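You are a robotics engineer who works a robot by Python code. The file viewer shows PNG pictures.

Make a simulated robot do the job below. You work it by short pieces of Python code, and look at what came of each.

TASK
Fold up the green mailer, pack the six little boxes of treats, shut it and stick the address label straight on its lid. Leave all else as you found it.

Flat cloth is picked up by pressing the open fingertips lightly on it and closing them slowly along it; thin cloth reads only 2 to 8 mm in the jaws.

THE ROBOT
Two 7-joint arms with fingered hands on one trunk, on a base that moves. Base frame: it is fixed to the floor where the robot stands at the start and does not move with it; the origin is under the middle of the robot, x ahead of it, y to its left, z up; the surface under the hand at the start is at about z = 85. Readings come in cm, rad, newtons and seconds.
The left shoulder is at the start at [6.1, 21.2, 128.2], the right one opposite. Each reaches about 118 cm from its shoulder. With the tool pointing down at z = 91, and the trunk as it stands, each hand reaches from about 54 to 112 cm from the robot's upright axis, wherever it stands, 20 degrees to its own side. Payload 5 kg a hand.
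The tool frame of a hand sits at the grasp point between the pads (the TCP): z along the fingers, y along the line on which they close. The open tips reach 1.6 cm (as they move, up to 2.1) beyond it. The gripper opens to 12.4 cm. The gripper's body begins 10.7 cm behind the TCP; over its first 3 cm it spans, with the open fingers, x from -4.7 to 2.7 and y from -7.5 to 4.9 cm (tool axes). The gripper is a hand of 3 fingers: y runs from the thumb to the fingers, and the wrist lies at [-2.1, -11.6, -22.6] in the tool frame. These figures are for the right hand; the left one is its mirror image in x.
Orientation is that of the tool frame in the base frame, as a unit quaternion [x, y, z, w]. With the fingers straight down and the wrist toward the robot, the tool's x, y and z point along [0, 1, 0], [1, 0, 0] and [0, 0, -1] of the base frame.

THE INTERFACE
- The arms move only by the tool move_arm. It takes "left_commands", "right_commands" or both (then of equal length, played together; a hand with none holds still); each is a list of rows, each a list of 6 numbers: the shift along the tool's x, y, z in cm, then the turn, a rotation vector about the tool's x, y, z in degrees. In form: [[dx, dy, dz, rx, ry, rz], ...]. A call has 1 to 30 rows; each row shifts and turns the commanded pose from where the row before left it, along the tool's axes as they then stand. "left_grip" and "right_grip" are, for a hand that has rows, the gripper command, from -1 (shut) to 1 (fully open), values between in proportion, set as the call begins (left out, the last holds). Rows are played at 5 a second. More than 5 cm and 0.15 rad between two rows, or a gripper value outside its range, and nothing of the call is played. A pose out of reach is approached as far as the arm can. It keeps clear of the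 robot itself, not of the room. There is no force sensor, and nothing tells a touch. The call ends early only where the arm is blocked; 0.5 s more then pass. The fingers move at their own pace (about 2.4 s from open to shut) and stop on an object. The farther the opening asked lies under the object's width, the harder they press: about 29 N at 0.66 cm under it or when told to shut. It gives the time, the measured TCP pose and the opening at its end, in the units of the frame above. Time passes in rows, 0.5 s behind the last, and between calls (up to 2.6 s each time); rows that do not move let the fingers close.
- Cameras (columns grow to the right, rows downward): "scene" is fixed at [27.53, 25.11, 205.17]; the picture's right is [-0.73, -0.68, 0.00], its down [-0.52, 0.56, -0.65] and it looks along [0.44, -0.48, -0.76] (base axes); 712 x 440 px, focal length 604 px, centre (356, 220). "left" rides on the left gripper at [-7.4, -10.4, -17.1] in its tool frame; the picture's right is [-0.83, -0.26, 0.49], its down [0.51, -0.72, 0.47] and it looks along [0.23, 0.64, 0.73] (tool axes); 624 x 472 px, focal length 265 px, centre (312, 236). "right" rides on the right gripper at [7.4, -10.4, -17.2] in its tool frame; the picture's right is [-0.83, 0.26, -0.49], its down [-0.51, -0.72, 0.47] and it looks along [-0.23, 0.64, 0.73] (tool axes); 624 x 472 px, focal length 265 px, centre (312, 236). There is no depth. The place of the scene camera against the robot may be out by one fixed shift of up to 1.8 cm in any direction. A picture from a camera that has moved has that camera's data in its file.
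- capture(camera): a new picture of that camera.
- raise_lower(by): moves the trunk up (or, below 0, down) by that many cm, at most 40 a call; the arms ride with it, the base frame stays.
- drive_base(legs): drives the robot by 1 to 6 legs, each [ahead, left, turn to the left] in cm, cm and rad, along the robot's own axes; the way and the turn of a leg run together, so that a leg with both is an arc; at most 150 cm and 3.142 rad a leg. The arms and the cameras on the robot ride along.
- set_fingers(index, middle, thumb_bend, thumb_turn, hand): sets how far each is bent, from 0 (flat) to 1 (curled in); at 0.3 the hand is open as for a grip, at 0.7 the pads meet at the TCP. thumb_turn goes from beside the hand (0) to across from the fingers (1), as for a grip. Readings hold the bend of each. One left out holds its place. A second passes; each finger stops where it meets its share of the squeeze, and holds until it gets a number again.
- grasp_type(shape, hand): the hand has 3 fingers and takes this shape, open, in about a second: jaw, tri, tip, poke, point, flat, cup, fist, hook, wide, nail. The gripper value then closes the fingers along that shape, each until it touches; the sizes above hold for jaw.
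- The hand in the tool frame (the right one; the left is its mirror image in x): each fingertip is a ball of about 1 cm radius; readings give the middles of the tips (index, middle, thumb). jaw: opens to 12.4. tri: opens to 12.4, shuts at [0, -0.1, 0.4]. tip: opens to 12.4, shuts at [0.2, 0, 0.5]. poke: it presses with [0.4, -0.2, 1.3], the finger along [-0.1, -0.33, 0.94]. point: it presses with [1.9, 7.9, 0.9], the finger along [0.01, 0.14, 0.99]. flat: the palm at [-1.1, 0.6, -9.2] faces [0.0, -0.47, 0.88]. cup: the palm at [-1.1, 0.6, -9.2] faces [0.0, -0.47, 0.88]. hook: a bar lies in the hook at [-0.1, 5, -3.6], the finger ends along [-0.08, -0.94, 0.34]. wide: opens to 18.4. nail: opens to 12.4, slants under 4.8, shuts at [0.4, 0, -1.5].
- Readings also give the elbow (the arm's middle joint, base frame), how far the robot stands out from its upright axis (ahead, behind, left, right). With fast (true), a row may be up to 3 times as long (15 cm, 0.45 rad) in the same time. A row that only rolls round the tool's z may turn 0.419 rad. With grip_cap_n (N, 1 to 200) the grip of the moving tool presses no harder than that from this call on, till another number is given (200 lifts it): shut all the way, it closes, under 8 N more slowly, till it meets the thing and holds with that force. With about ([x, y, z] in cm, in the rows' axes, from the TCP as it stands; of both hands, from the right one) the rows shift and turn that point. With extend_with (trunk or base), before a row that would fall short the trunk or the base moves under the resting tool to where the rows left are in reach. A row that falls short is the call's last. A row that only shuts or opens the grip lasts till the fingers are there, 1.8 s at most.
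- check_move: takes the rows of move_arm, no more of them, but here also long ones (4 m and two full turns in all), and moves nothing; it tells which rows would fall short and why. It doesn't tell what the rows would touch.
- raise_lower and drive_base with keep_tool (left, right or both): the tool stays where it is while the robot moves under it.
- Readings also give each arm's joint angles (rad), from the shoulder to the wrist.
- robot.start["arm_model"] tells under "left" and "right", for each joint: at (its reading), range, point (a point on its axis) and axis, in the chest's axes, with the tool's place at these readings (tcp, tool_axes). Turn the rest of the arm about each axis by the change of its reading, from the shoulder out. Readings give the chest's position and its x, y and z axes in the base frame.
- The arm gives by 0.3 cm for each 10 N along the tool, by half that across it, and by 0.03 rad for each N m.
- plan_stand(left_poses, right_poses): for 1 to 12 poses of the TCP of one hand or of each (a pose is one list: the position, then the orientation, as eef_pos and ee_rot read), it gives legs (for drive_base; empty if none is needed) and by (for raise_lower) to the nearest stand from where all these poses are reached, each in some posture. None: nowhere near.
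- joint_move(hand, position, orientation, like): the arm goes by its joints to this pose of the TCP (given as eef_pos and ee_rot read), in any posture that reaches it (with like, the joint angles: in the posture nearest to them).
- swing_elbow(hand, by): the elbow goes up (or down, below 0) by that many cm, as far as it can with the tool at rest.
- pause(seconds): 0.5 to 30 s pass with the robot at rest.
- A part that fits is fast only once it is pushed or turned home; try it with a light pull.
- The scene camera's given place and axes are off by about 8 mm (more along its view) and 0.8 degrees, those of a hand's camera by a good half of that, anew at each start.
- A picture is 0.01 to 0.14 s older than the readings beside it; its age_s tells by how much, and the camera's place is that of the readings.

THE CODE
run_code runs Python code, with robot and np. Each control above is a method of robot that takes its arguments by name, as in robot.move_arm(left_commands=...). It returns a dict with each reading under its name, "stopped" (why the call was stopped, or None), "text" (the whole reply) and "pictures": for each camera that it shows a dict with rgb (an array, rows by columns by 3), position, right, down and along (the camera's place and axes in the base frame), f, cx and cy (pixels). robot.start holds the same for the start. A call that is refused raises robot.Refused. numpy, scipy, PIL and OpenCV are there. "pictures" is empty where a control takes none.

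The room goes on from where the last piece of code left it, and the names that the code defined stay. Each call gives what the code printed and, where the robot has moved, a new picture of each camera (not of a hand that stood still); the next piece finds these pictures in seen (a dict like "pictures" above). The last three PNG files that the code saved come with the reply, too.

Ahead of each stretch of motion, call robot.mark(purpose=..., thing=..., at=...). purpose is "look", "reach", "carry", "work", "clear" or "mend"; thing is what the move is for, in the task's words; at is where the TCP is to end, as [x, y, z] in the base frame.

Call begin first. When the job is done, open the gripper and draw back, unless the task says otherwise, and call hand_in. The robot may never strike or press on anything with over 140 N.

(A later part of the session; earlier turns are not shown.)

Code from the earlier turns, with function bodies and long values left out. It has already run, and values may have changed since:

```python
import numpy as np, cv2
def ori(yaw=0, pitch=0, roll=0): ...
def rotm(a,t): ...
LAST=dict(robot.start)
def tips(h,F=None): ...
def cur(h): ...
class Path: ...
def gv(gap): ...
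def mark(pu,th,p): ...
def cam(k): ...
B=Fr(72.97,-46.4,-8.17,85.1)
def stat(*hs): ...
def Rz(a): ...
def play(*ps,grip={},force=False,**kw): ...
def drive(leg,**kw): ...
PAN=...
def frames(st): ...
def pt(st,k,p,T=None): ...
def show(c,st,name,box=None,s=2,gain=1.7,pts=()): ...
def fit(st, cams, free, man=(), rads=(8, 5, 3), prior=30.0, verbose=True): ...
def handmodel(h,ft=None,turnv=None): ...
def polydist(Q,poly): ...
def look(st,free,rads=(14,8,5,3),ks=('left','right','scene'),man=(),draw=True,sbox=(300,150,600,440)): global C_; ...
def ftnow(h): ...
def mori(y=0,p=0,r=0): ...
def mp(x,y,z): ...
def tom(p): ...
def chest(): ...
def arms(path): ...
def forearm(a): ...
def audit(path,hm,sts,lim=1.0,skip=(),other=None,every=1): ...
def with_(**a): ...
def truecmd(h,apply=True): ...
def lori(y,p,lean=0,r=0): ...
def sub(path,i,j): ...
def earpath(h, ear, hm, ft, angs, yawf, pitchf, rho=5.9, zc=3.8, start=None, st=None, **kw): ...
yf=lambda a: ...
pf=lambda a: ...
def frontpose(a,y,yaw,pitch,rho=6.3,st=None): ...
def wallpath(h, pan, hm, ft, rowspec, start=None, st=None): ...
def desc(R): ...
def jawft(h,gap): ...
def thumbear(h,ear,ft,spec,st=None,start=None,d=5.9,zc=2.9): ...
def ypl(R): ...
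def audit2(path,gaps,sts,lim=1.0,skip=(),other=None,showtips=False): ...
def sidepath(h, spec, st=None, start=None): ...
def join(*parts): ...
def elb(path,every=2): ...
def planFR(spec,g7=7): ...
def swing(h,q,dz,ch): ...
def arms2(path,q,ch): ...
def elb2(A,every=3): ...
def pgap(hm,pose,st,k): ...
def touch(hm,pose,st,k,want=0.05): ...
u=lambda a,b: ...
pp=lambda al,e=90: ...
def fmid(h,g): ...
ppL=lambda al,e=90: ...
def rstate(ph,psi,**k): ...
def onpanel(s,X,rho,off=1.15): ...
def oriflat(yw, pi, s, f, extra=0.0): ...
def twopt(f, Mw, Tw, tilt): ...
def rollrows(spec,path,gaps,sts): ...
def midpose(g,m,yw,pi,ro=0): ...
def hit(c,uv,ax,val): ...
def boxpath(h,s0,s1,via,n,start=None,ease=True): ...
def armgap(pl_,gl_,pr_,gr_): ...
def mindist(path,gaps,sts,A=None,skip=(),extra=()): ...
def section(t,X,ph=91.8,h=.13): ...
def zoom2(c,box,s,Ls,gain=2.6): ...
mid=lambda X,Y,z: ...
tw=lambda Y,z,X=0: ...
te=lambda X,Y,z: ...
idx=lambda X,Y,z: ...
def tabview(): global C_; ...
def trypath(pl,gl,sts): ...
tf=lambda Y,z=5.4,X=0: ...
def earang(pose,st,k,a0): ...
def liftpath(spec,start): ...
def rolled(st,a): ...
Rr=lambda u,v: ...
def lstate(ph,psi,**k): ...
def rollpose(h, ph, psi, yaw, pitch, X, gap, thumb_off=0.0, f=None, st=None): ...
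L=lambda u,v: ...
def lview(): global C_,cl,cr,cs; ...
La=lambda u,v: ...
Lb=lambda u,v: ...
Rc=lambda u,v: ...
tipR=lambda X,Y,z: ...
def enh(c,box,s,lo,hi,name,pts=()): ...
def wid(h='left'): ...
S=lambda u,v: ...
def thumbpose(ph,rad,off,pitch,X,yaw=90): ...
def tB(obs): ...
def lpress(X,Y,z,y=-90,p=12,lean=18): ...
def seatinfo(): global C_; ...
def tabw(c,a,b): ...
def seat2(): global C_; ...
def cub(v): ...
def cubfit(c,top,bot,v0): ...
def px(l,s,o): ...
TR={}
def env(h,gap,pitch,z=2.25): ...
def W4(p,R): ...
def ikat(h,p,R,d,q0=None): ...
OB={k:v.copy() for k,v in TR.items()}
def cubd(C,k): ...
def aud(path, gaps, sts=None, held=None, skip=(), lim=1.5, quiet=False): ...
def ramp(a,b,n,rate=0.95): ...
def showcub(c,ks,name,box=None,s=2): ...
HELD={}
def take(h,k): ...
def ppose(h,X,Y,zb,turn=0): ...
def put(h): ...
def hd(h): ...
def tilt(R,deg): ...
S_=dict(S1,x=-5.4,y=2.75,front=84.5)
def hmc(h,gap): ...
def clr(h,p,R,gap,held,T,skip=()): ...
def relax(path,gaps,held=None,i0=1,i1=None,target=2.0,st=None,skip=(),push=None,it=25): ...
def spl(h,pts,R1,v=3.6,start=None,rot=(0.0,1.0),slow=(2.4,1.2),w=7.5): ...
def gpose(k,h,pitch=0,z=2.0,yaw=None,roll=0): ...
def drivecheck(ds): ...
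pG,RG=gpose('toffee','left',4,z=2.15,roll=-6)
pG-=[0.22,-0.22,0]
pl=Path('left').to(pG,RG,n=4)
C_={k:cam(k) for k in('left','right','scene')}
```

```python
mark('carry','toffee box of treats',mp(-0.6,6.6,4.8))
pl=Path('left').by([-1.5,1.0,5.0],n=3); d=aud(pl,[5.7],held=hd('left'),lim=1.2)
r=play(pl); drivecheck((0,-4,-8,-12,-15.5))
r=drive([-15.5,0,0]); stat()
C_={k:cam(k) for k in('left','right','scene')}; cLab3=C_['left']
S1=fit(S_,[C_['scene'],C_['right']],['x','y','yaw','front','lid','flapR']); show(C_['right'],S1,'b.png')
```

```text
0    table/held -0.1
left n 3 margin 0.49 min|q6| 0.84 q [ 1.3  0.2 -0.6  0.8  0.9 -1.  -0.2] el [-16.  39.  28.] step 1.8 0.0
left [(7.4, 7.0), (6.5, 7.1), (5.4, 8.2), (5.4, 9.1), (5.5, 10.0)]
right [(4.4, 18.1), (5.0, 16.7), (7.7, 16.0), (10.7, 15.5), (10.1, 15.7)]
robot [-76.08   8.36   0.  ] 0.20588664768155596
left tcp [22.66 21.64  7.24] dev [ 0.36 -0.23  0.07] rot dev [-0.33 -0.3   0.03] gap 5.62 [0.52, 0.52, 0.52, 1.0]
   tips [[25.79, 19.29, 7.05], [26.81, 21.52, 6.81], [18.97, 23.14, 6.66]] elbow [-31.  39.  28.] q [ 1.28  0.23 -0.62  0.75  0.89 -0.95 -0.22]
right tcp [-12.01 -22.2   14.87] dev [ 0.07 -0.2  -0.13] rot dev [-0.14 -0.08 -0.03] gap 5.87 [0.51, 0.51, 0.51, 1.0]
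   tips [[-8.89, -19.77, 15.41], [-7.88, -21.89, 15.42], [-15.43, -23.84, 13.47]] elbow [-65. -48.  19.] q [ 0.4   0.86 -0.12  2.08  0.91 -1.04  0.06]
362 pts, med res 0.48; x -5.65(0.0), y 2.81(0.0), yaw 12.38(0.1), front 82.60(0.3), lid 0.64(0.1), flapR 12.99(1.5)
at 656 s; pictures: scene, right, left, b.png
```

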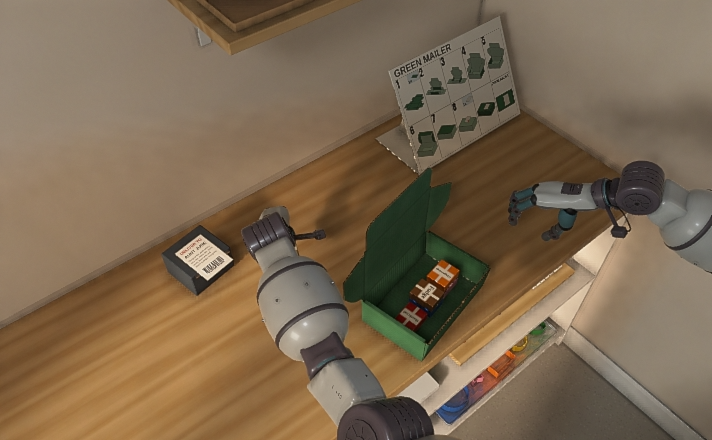

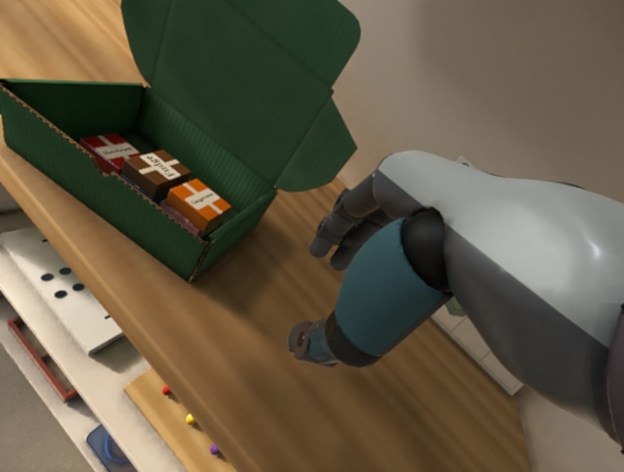

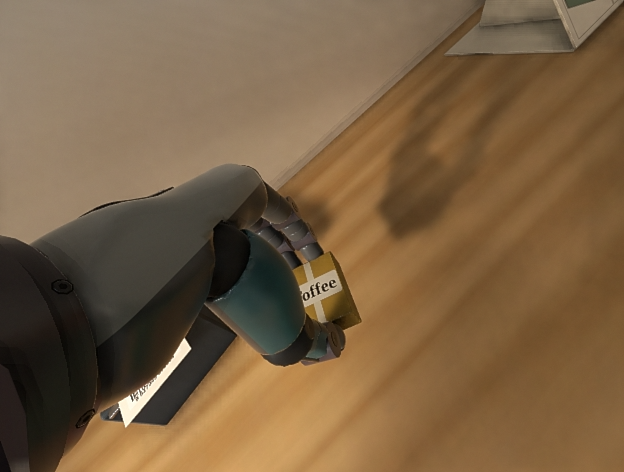

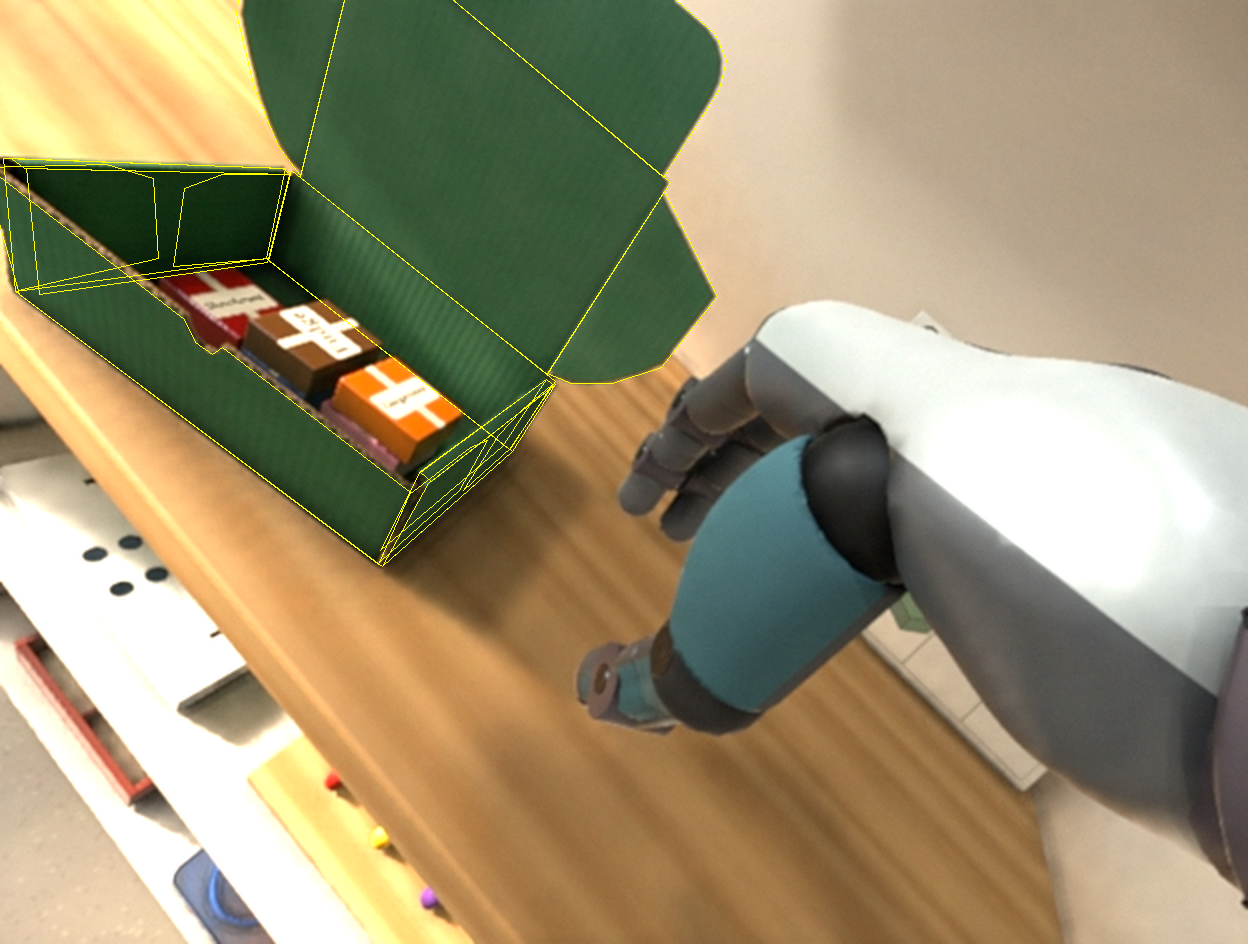

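```python
S_.update(x=-5.5,y=2.8,yaw=12.35,front=83.3,lid=1.0,flapR=12,flapL=1); Rm=Rz(S_['yaw']); ex,ey=Rm[:,0],Rm[:,1]
def sori(h,t=40,a=10,th=0):
    sy=1 if h=='left' else -1
    Rb=rotm([1,0,0],-sy*np.radians(90-t))@ori(0,0)
    return Rz(S_['yaw'])@rotm([0,-1,0],np.radians(th))@Rz(-sy*a)@Rb
def stl(th=None,fl=None,fr=None,tk=None,st=None):
    s=dict(st or S_)
    if th is not None: s['lid']=th+90-s['back']
    if fl is not None: s['flapL']=fl
    if fr is not None: s['flapR']=fr
    if tk is not None: s['tuck']=tk
    return s
def flappose(h,s,r,d,R,gap,off=0,tip=0,side=-1):
    sy=1 if h=='left' else -1; k='flapL' if h=='left' else 'flapR'
    c=pt(s,k,(16.05+r,sy*(11.7+d),side*(1.12+off))); return c-R@jawft(h,gap)[tip],R
print(sori('left').round(2))
for h,g in(('left',7.0),('right',5.9)):
  for t,a in ((40,10),(30,10),(45,0),(30,0),(50,10)):
    out=[]
    q=np.array(LAST[h+'_joint angles'])
    for th,ph,d,tr in((0,0,5.2,0),(0,50,4.3,0),(0,96,3.5,0),(50,96,3.5,20)):
        s=stl(th,ph,ph); p,R=flappose(h,s,12,d,sori(h,t,a,tr),g); o=ikat(h,p,R,0,q); q=o[0]; out.append((o[2],q[5],tuple(o[3])))
    print(h,t,a,out)
```

```text
[[-0.03  1.    0.03]
 [ 0.64  0.04 -0.77]
 [-0.77  0.   -0.64]]
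left 40 10 [(np.float64(0.63), np.float64(-1.11), (np.float64(-54.0), np.float64(54.0), np.float64(13.0))), (np.float64(0.54), np.float64(-1.12), (np.float64(-56.0), np.float64(53.0), np.float64(12.0))), (np.float64(0.52), np.float64(-1.13), (np.float64(-55.0), np.float64(52.0), np.float64(11.0))), (np.float64(0.39), np.float64(-0.7), (np.float64(-69.0), np.float64(52.0), np.float64(7.0)))]
left 30 10 [(np.float64(0.68), np.float64(-1.02), (np.float64(-56.0), np.float64(52.0), np.float64(11.0))), (np.float64(0.58), np.float64(-1.02), (np.float64(-58.0), np.float64(52.0), np.float64(10.0))), (np.float64(0.55), np.float64(-1.02), (np.float64(-58.0), np.float64(50.0), np.float64(9.0))), (np.float64(0.47), np.float64(-0.6), (np.float64(-70.0), np.float64(51.0), np.float64(7.0)))]
left 45 0 [(np.float64(0.53), np.float64(-1.18), (np.float64(-54.0), np.float64(53.0), np.float64(12.0))), (np.float64(0.44), np.float64(-1.21), (np.float64(-56.0), np.float64(52.0), np.float64(11.0))), (np.float64(0.43), np.float64(-1.23), (np.float64(-55.0), np.float64(50.0), np.float64(11.0))), (np.float64(0.32), np.float64(-0.75), (np.float64(-70.0), np.float64(50.0), np.float64(6.0)))]
left 30 0 [(np.float64(0.57), np.float64(-0.97), (np.float64(-58.0), np.float64(51.0), np.float64(9.0))), (np.float64(0.48), np.float64(-0.99), (np.float64(-60.0), np.float64(50.0), np.float64(8.0))), (np.float64(0.46), np.float64(-1.0), (np.float64(-60.0), np.float64(48.0), np.float64(8.0))), (np.float64(0.42), np.float64(-0.49), (np.float64(-73.0), np.float64(49.0), np.float64(6.0)))]
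left 50 10 [(np.float64(0.6), np.float64(-1.22), (np.float64(-52.0), np.float64(55.0), np.float64(15.0))), (np.float64(0.51), np.float64(-1.24), (np.float64(-53.0), np.float64(54.0), np.float64(14.0))), (np.float64(0.49), np.float64(-1.25), (np.float64(-52.0), np.float64(53.0), np.float64(13.0))), (np.float64(0.33), np.float64(-0.84), (np.float64(-67.0), np.float64(53.0), np.float64(8.0)))]
right 40 10 [(np.float64(0.66), np.float64(-1.35), (np.float64(-43.0), np.float64(-37.0), np.float64(22.0))), (np.float64(0.68), np.float64(-1.33), (np.float64(-46.0), np.float64(-39.0), np.float64(21.0))), (np.float64(0.71), np.float64(-1.3), (np.float64(-47.0), np.float64(-39.0), np.float64(19.0))), (np.float64(0.87), np.float64(-1.05), (np.float64(-60.0), np.float64(-39.0), np.float64(13.0)))]
right 30 10 [(np.float64(0.64), np.float64(-1.36), (np.float64(-42.0), np.float64(-36.0), np.float64(22.0))), (np.float64(0.67), np.float64(-1.33), (np.float64(-46.0), np.float64(-38.0), np.float64(20.0))), (np.float64(0.71), np.float64(-1.3), (np.float64(-47.0), np.float64(-38.0), np.float64(18.0))), (np.float64(0.86), np.float64(-1.14), (np.float64(-58.0), np.float64(-37.0), np.float64(12.0)))]
right 45 0 [(np.float64(0.75), np.float64(-1.25), (np.float64(-45.0), np.float64(-38.0), np.float64(20.0))), (np.float64(0.76), np.float64(-1.25), (np.float64(-49.0), np.float64(-39.0), np.float64(18.0))), (np.float64(0.78), np.float64(-1.23), (np.float64(-49.0), np.float64(-39.0), np.float64(18.0))), (np.float64(0.72), np.float64(-0.88), (np.float64(-63.0), np.float64(-39.0), np.float64(11.0)))]
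right 30 0 [(np.float64(0.79), np.float64(-1.22), (np.float64(-46.0), np.float64(-36.0), np.float64(18.0))), (np.float64(0.81), np.float64(-1.2), (np.float64(-50.0), np.float64(-38.0), np.float64(17.0))), (np.float64(0.84), np.float64(-1.17), (np.float64(-51.0), np.float64(-38.0), np.float64(16.0))), (np.float64(0.88), np.float64(-1.0), (np.float64(-62.0), np.float64(-36.0), np.float64(9.0)))]
right 50 10 [(np.float64(0.67), np.float64(-1.34), (np.float64(-43.0), np.float64(-38.0), np.float64(23.0))), (np.float64(0.68), np.float64(-1.33), (np.float64(-46.0), np.float64(-40.0), np.float64(21.0))), (np.float64(0.7), np.float64(-1.31), (np.float64(-46.0), np.float64(-39.0), np.float64(20.0))), (np.float64(0.76), np.float64(-0.96), (np.float64(-61.0), np.float64(-42.0), np.float64(14.0)))]
at 656 s; pictures: none, as the robot has not moved
```

```python
pP,RP=ppose('left',-0.6,6.6,0.24+2.47); p0,R0=cur('left')
pl=spl('left',[[10,29.5,9.5],[-4,31,11],[-11.5,24,12],mp(-2.8,14,12.2),pP+[-0.3,1.0,6.3],pP+[0,0.05,3.3],pP],RP,rot=(0.1,0.7),v=3.8)
relax(pl,[5.6],hd('left'),2,-4,1.7,push=(-1,0.5,0.3)); dl=aud(pl,[5.6],held=hd('left'),lim=1.6)
RR=sori('right',40,10); RL=sori('left',40,10)
pS,_=flappose('right',S_,10.8,3.2,RR,5.9,off=0.45,tip=2,side=1); print(tom(pS),tom(jawft('right',5.9)@RR.T+pS).round(1))
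pr=spl('right',[pS+Rm@[-9,-9,0],pS+Rm@[-1.5,-6,0.5],pS],RR,rot=(0,0.7),v=2.6)
relax(pr,[5.9],None,2,-3,1.8,push=-ey); dr=aud(pr,[5.9],lim=1.6)
print([a[0] for a in armgap(pl,[5.6],pr,[5.9])])
```

```text
17    raspberry/held 1.4 fudge/held 1.4
  18    raspberry/held -0.0 fudge/held 1.4 marzipan/held 1.4
left n 18 margin 0.32 min|q6| 0.96 q [ 0.8  0.3 -0.8  1.9  0.  -1.6  1. ] el [-48.  43.  11.] step 3.7 4.2
[ 10.38 -14.08  19.02] [[ 14.1 -12.5  19.4]
 [ 14.4 -14.   17.5]
 [  6.4 -14.5  18.8]]
  10    flapR/thumbT 0.5
  11    flapR/thumb2 0.3
  12    flapR/thumb2 0.0
right n 12 margin 0.43 min|q6| 1.05 q [ 1.1  0.5 -0.3  1.1  1.5 -1.3  0. ] el [-39. -32.  22.] step 2.5 7.3
[40.7, 41.1, 42.1, 42.6, 43.0, 42.8, 43.2, 43.9, 43.7, 42.0, 38.6, 34.6, 30.3, 26.9, 23.3, 20.0, 18.9, 19.1, 19.3]
at 656 s; pictures: none, as the robot has not moved
```

```python
pr.P[-1]=(pr.P[-1][0]-0.15*ex,pr.P[-1][1]); pr.P[-2]=(pr.P[-2][0]-0.3*ex,pr.P[-2][1]); pr.P[-3]=(pr.P[-3][0]-0.4*ex,pr.P[-3][1])
mark('carry','toffee box of treats',pP)
r=play(pl,pr); stat(); put('left')
S1=look(S_,['x','y','yaw','front','lid','flapR','flapL'],sbox=(330,150,560,370))
```

```text
left tcp [-7.    8.91  4.89] dev [ 0.41 -0.26  0.01] rot dev [-0.4  0.  -0.1] gap 5.63 [0.52, 0.52, 0.52, 1.0]
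   tips [[-3.14, 8.93, 4.75], [-3.53, 11.18, 4.42], [-10.78, 8.11, 4.31]] elbow [-48.  42.  10.] q [ 0.75  0.3  -0.75  1.86  0.03 -1.54  1.02]
right tcp [ 7.55 -9.   18.89] dev [ 0.04 -0.23 -0.13] rot dev [-0.14 -0.2   0.18] gap 5.87 [0.51, 0.51, 0.51, 1.0]
   tips [[10.75, -6.66, 19.27], [11.35, -8.04, 17.47], [3.73, -10.31, 18.61]] elbow [-39. -32.  22.] q [ 1.05  0.45 -0.32  1.14  1.46 -1.34  0.03]
347 pts, med res 0.57; x -5.53(0.0), y 2.62(0.0), yaw 12.36(0.1), front 86.21(0.3), lid 1.24(0.1), flapR 13.51(0.6), flapL -0.81(0.5)
at 660 s; pictures: scene, right, left, a.png, b.png, c.png
```

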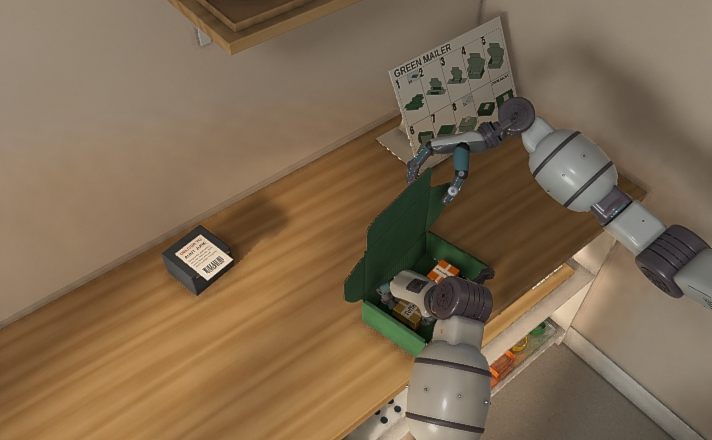

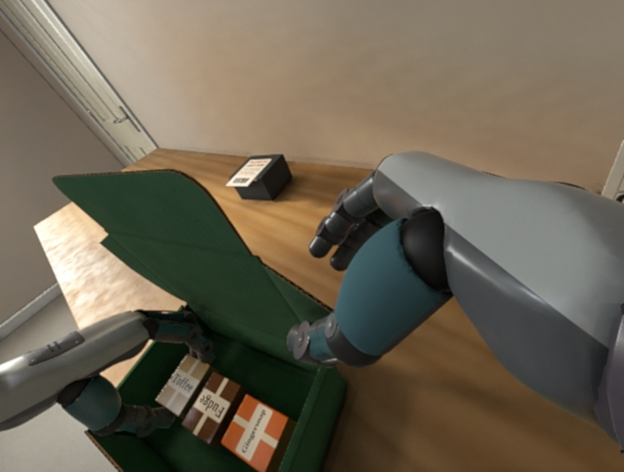

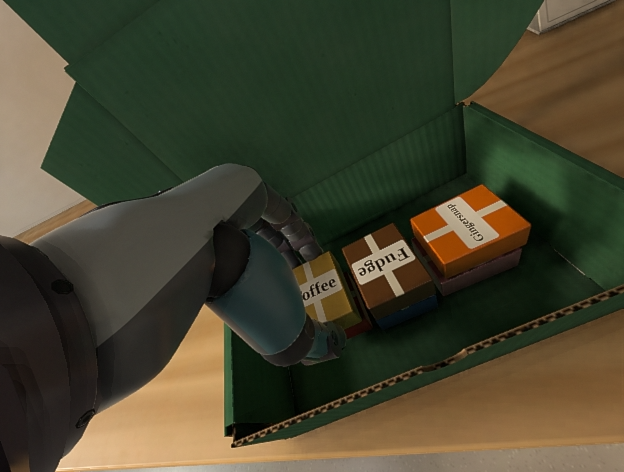

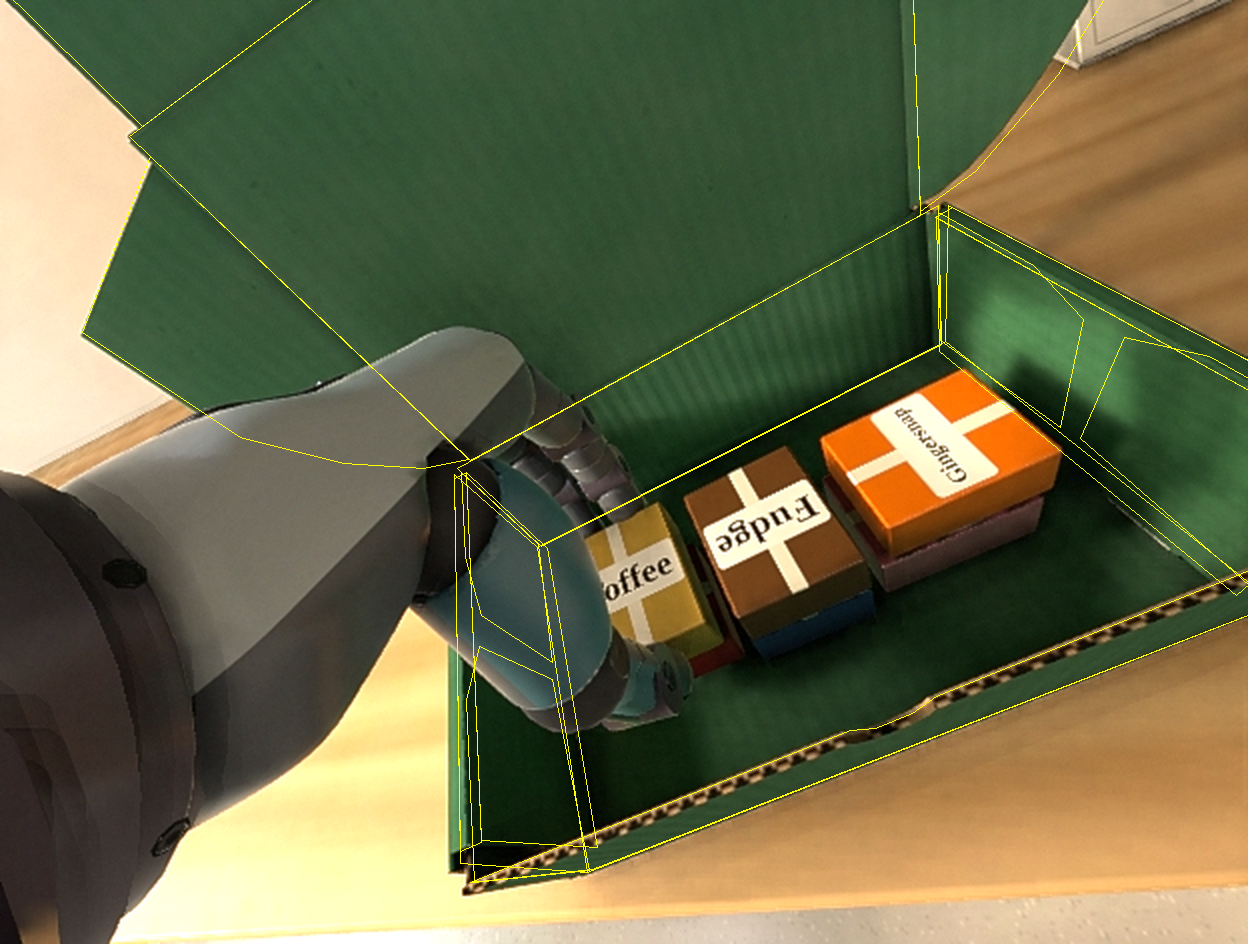

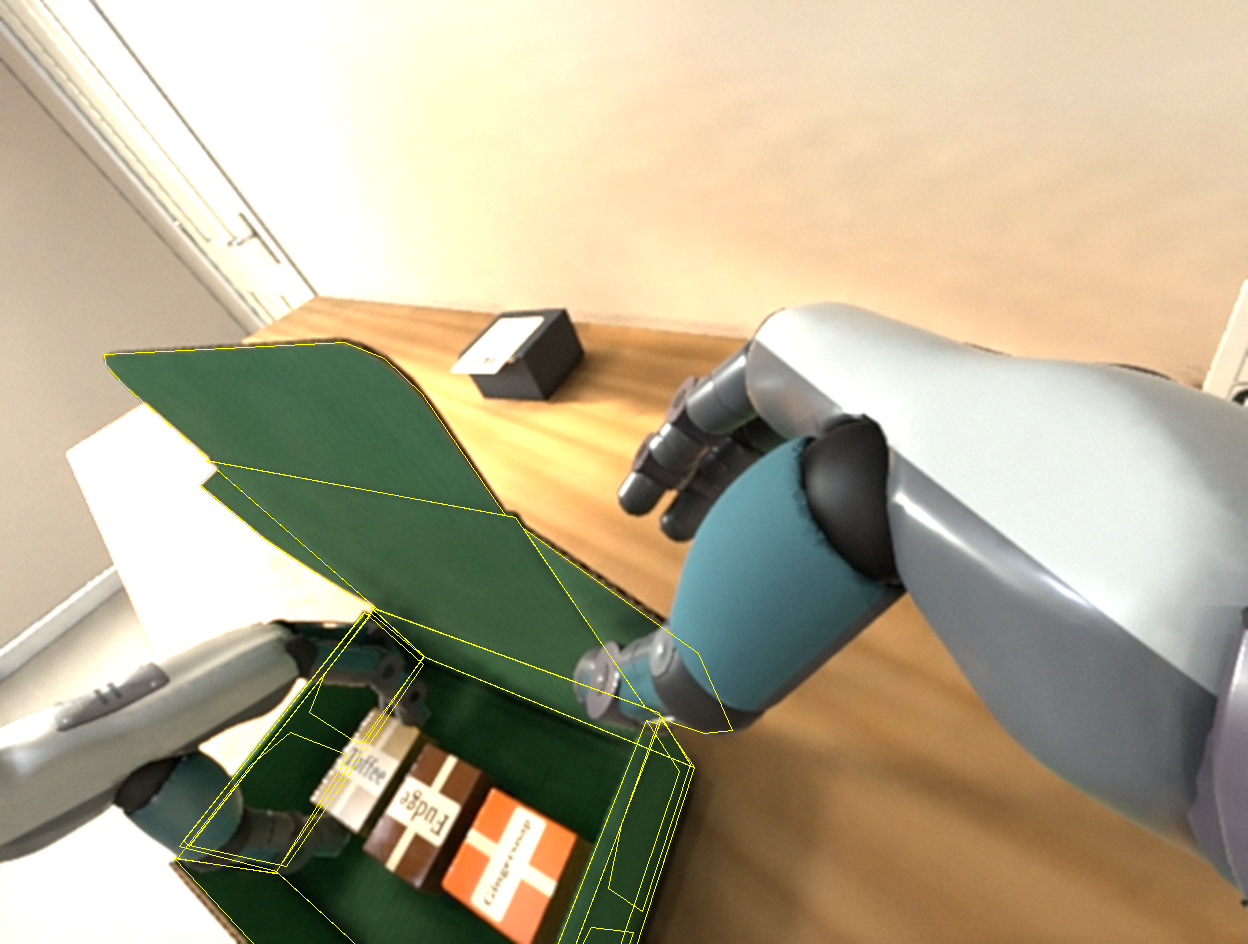

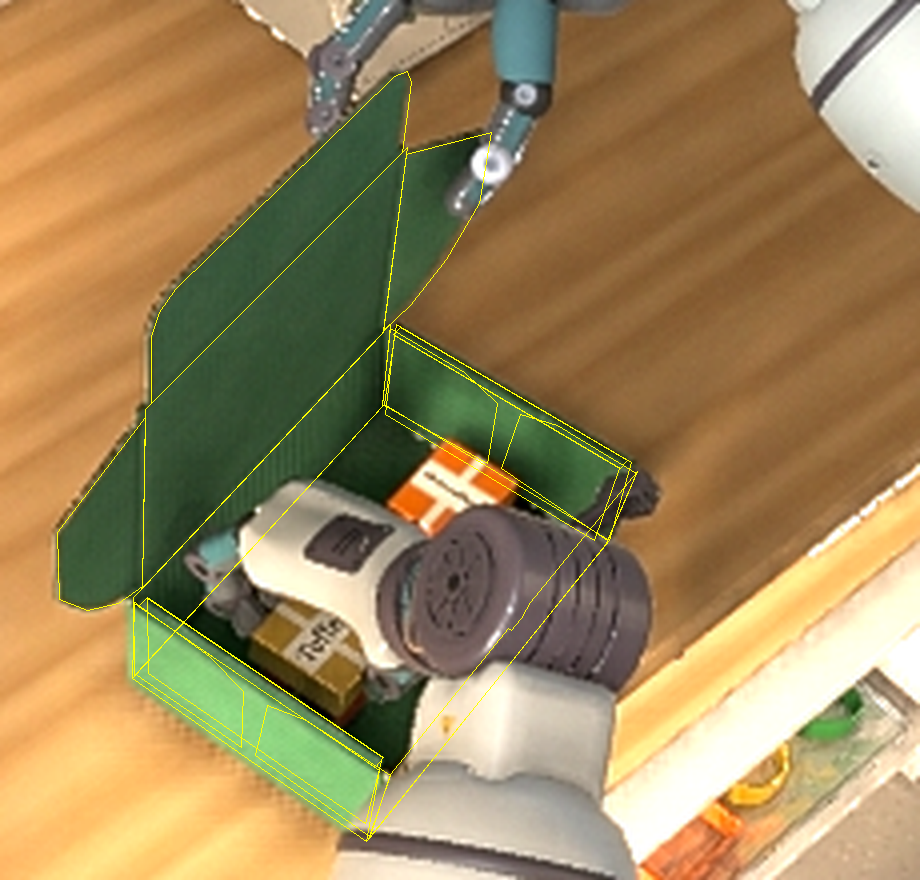

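```python
mark('clear','toffee box of treats',cur('left')[0]+[0,0,7])
r=play(Path('left').wait(2),grip={'left':gv(7.0)})
truecmd('left'); truecmd('right'); stat()
S_.update(x=-5.55,y=2.72,yaw=12.36,front=85,lid=1.2,flapR=13,flapL=0); Rm=Rz(S_['yaw']); ex,ey=Rm[:,0],Rm[:,1]
RL=sori('left',40,10); p0,R0=cur('left')
pB,_=flappose('left',S_,11.8,5.2,RL,7.0,off=0.7)
print(tom(pB),tom(jawft('left',7)@RL.T+pB).round(1))
pl=spl('left',[p0+[0,0,4],p0+[-0.8,1.5,7.5],mp(-2.5,16,15),mp(2.0,22.5,18.5),pB+Rm@[0.5,3.6,0.3],pB],RL,rot=(0.25,0.8),v=3.0,slow=(2.4,1.6))
relax(pl,[7.0],None,3,-2,1.5,push=ey); dl=aud(pl,[7.0],lim=1.5)
sw=Path('left',pl.P[-1]); sts=[S_]
for ph in np.linspace(0,96,10)[1:]:
    s=stl(1.0,fl=ph); sts.append(s); sw.P.append(flappose('left',s,11.8,5.2-1.0*np.radians(ph),RL,7.0))
d=aud(sw,[7.0],sts,lim=0.9); print(np.array([tom(p) for p,R in pl.P]).round(1).tolist())
```

```text
left cmd offset [ 0.3  -0.3   0.05] spread [0.04 0.01 0.04]
right cmd offset [ 0.05 -0.12 -0.14] spread [0.01 0.02 0.05]
left tcp [-6.95  8.92  4.78] dev [ 0.16  0.06 -0.14] rot dev [-0.47 -0.09 -0.1 ] gap 6.96 [0.47, 0.47, 0.48, 1.0]
   tips [[-2.36, 9.1, 4.62], [-2.82, 11.43, 4.39], [-11.42, 7.88, 4.09]] elbow [-48.  42.  10.] q [ 0.75  0.3  -0.75  1.86  0.03 -1.54  1.02]
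right tcp [ 7.55 -8.98 18.87] dev [-0.01 -0.09 -0.  ] rot dev [-0.14 -0.2   0.18] gap 5.87 [0.51, 0.51, 0.51, 1.0]
   tips [[10.76, -6.64, 19.25], [11.36, -8.02, 17.45], [3.73, -10.28, 18.59]] elbow [-39. -32.  22.] q [ 1.05  0.45 -0.32  1.14  1.46 -1.34  0.03]
[ 6.19 18.55 19.37] [[10.4 16.9 19.8]
 [10.7 18.4 17.9]
 [ 1.7 19.1 19.2]]
  0    toffee/thumbT 0.1 raspberry/thumbT 1.4
  1    toffee/thumbT 1.1
  11    flapL/indexT 1.5
  12    flapL/indexT 1.1
  13    flapL/indexT 0.7
left n 13 margin 0.31 min|q6| 1.14 q [ 0.6  0.5 -0.2  1.9  1.  -1.1  0.7] el [-54.  52.  12.] step 2.8 7.0
  0    flapL/indexT 0.7
  1    flapL/indexT 0.0
  2    flapL/indexT 0.0
  3    flapL/indexT 0.0
  4    flapL/indexT -0.0
  5    flapL/indexT -0.0
  6    flapL/indexT 0.0
  7    flapL/indexT 0.0
  8    flapL/indexT -0.0
  9    flapL/indexT 0.0
left n 9 margin 0.51 min|q6| 1.08 q [ 0.6  0.5 -0.3  2.   0.9 -1.1  0.9] el [-55.  53.  12.] step 2.0 0.0
[[-0.2, 6.3, 4.9], [-0.2, 6.3, 7.6], [-0.3, 6.6, 10.4], [-0.7, 8.2, 12.6], [-1.6, 10.7, 13.6], [-2.4, 13.3, 14.2], [-2.6, 15.7, 14.9], [-1.9, 17.8, 15.8], [-0.8, 19.9, 16.7], [0.8, 21.8, 17.8], [3.2, 22.6, 18.9], [5.9, 22.3, 19.5], [6.5, 20.3, 19.6], [6.2, 18.5, 19.4]]
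at 661 s; pictures: scene, left
```

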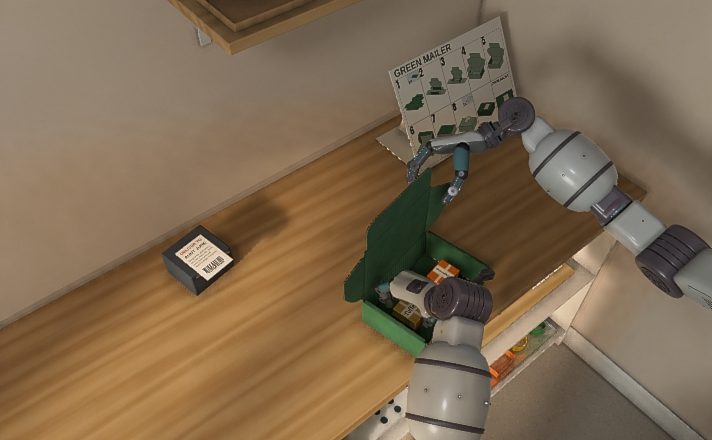

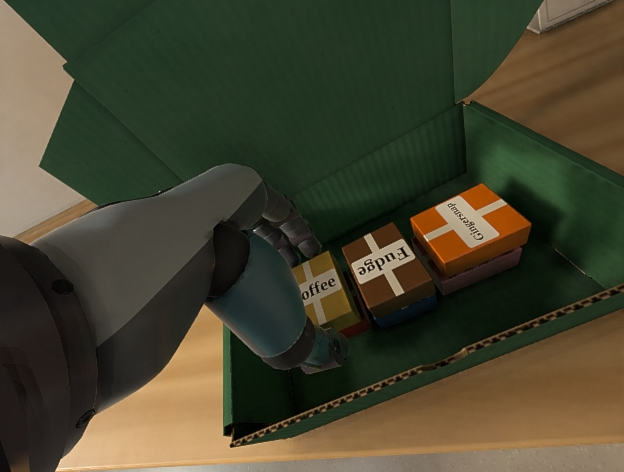

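```python
pl.P[1]=(pl.P[1][0]-0.2*ex,pl.P[1][1])
mark('reach',"left flap of the mailer's lid",pB)
r=play(pl)
mark('work',"left flap of the mailer's lid",sw.P[-1][0])
r=play(sw); stat(); print(tom(tips('left')).round(2))
S1=look(sts[-1],['x','y','yaw','lid','flapR','flapL','tuck'],sbox=(330,150,560,370))
```

```text
left tcp [-8.23 16.74 19.23] dev [-0.03  0.17 -0.11] rot dev [-0.17 -0.26  0.11] gap 7.03 [0.47, 0.47, 0.47, 1.0]
   tips [[-3.7, 16.02, 19.47], [-3.73, 17.58, 17.65], [-12.84, 16.24, 18.99]] elbow [-56.  50.  10.] q [ 0.58  0.46 -0.24  2.    0.88 -1.15  0.85]
right tcp [ 7.55 -8.97 18.85] dev [-0.01 -0.08 -0.02] rot dev [-0.25 -0.08  0.07] gap 5.9 [0.51, 0.51, 0.51, 1.0]
   tips [[10.76, -6.63, 19.22], [11.36, -8.02, 17.42], [3.72, -10.2, 18.58]] elbow [-39. -32.  22.] q [ 1.05  0.45 -0.32  1.14  1.46 -1.34  0.03]
[[ 4.66 12.6  19.47]
 [ 4.96 14.12 17.65]
 [-4.23 14.77 18.99]]
264 pts, med res 0.82; x -6.63(0.0), y 1.82(0.0), yaw 18.10(0.2), lid 4.94(0.2), flapR 3.98(1.5), flapL 96.00(30.0), tuck 44.58(0.8)
at 667 s; pictures: scene, left, a.png, b.png, c.png
```

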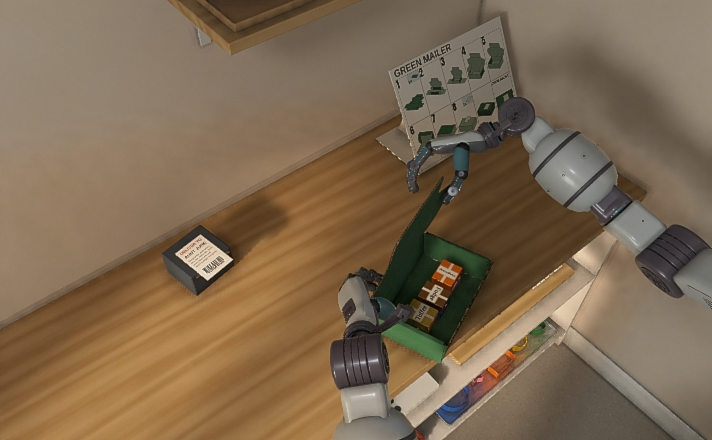

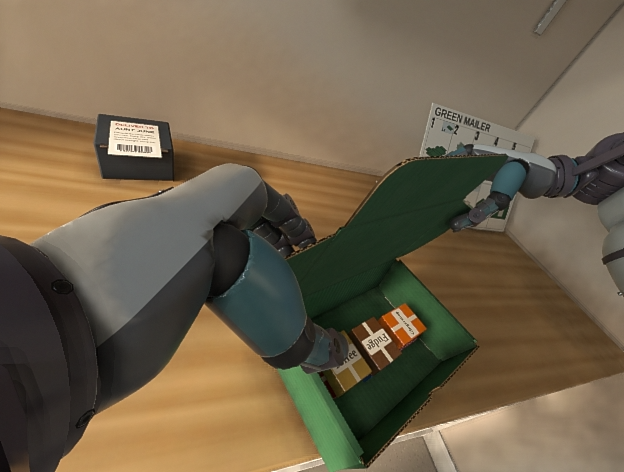

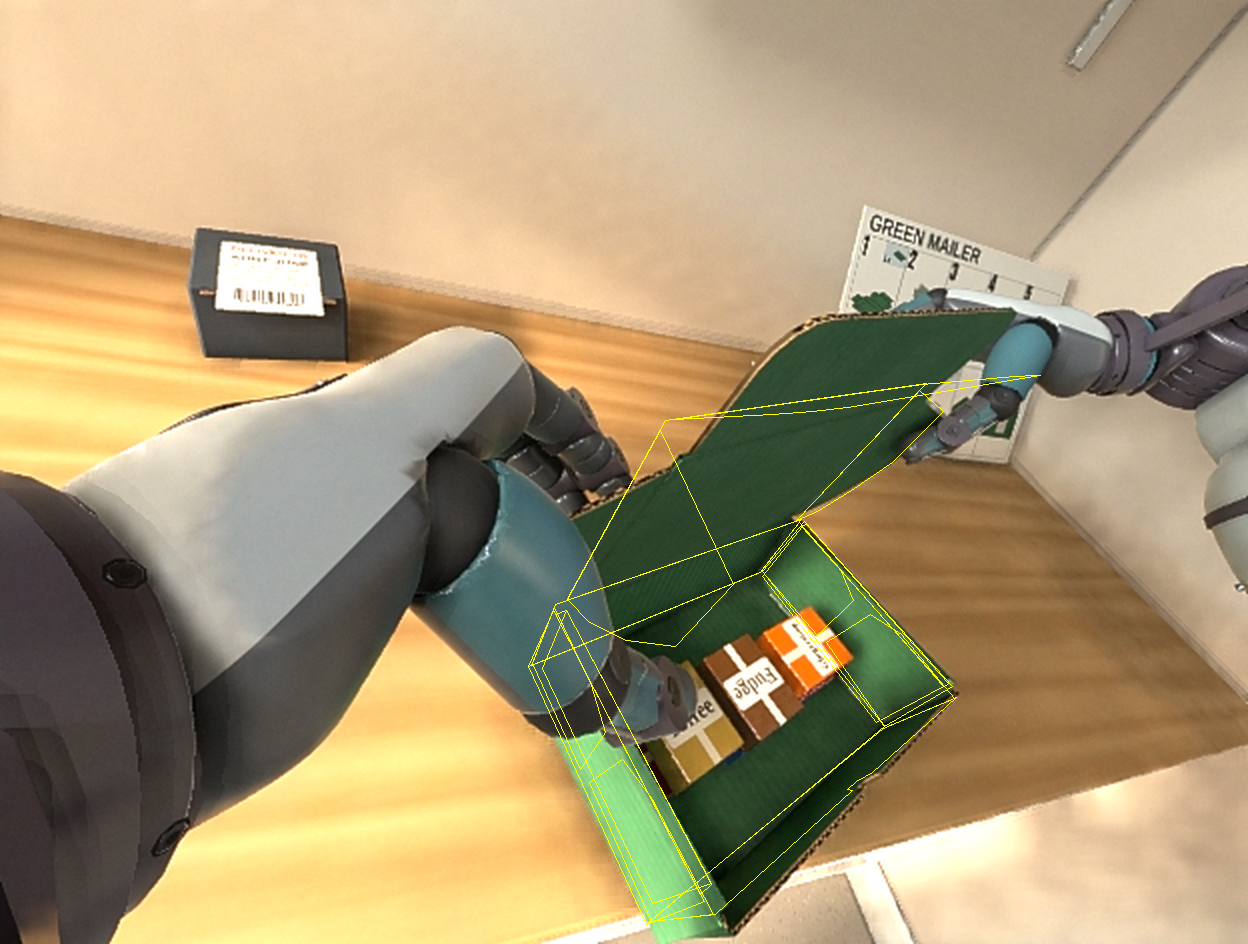

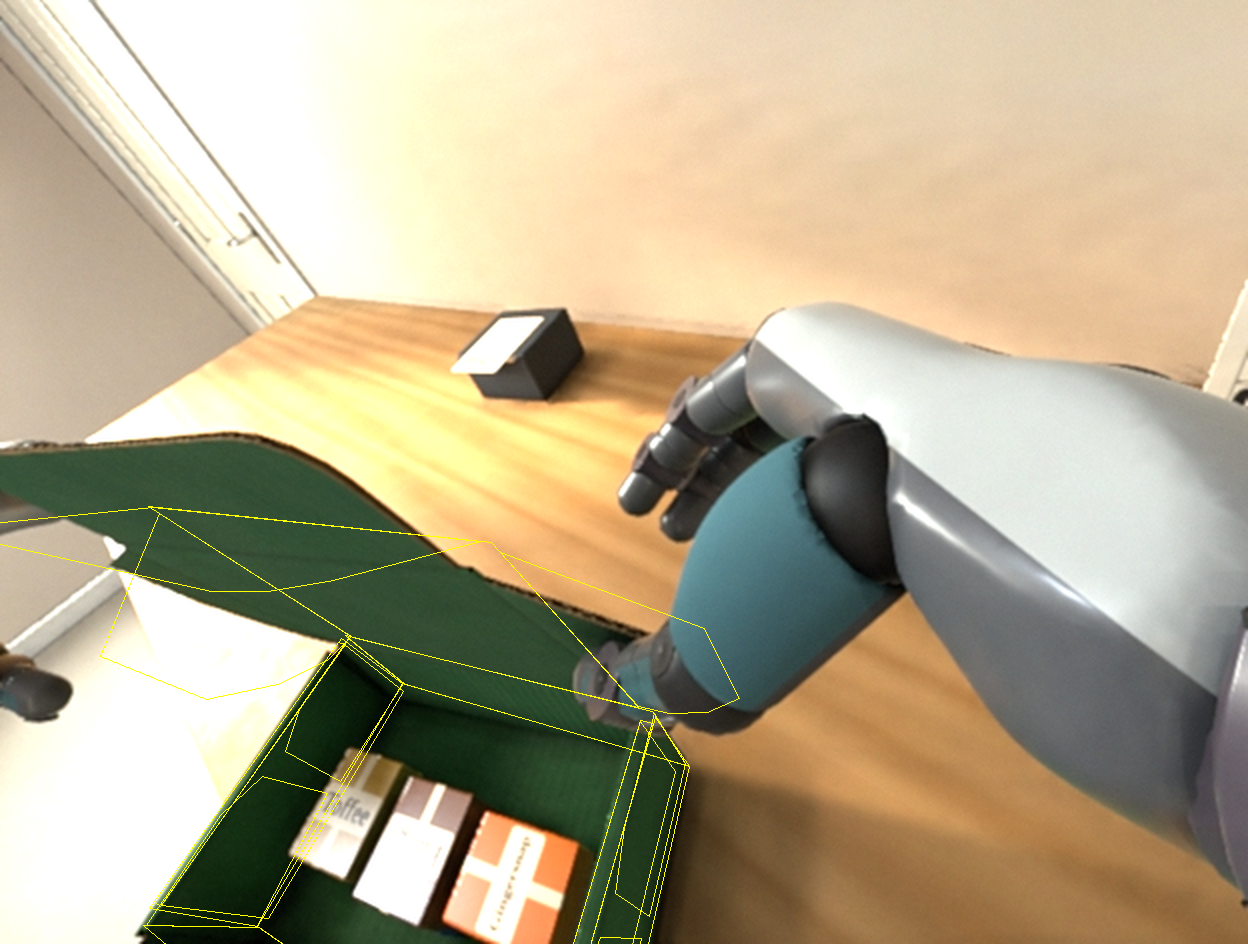

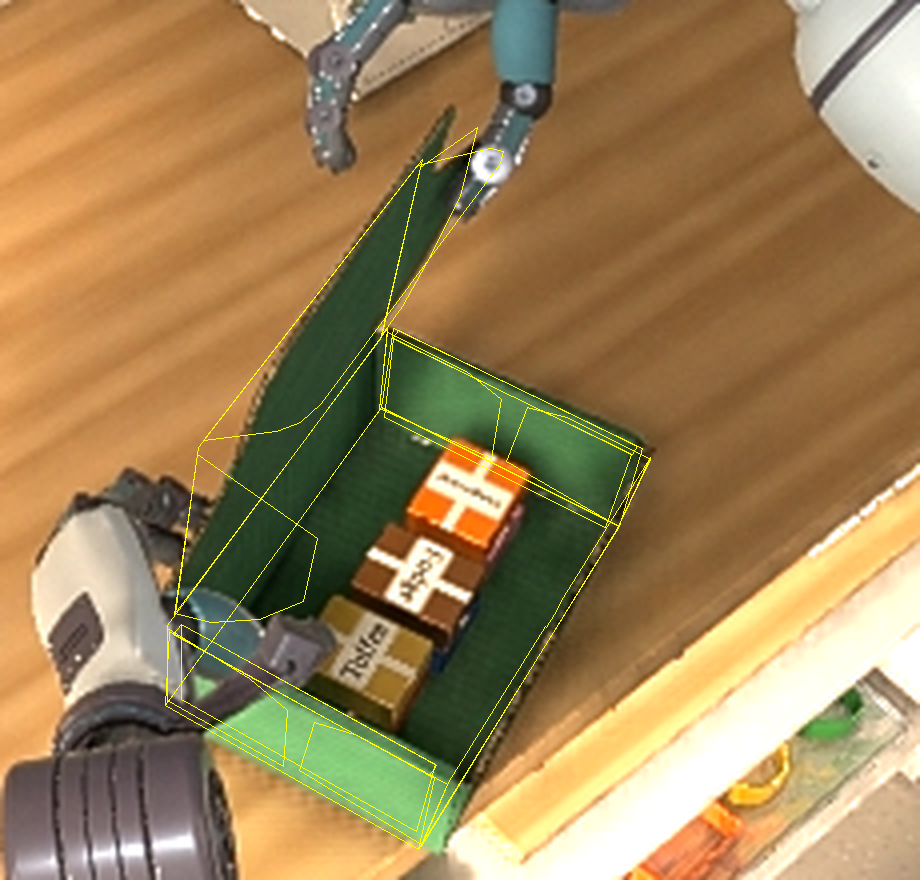

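```python
s0=dict(S_,x=-7.0,y=1.6,yaw=21,lid=12,flapL=8,flapR=0,tuck=0)
S1=look(s0,['x','y','yaw','lid','flapR','flapL','front','tuck'],sbox=(330,150,560,370),rads=(10,6,4,3))
```

```text
311 pts, med res 0.76; x -7.16(0.0), y 1.60(0.0), yaw 20.73(0.1), lid 8.48(0.2), flapR 9.07(1.1), flapL 2.72(1.3), front 87.64(0.4), tuck 3.26(0.5)
at 667 s; pictures: a.png, b.png, c.png
```

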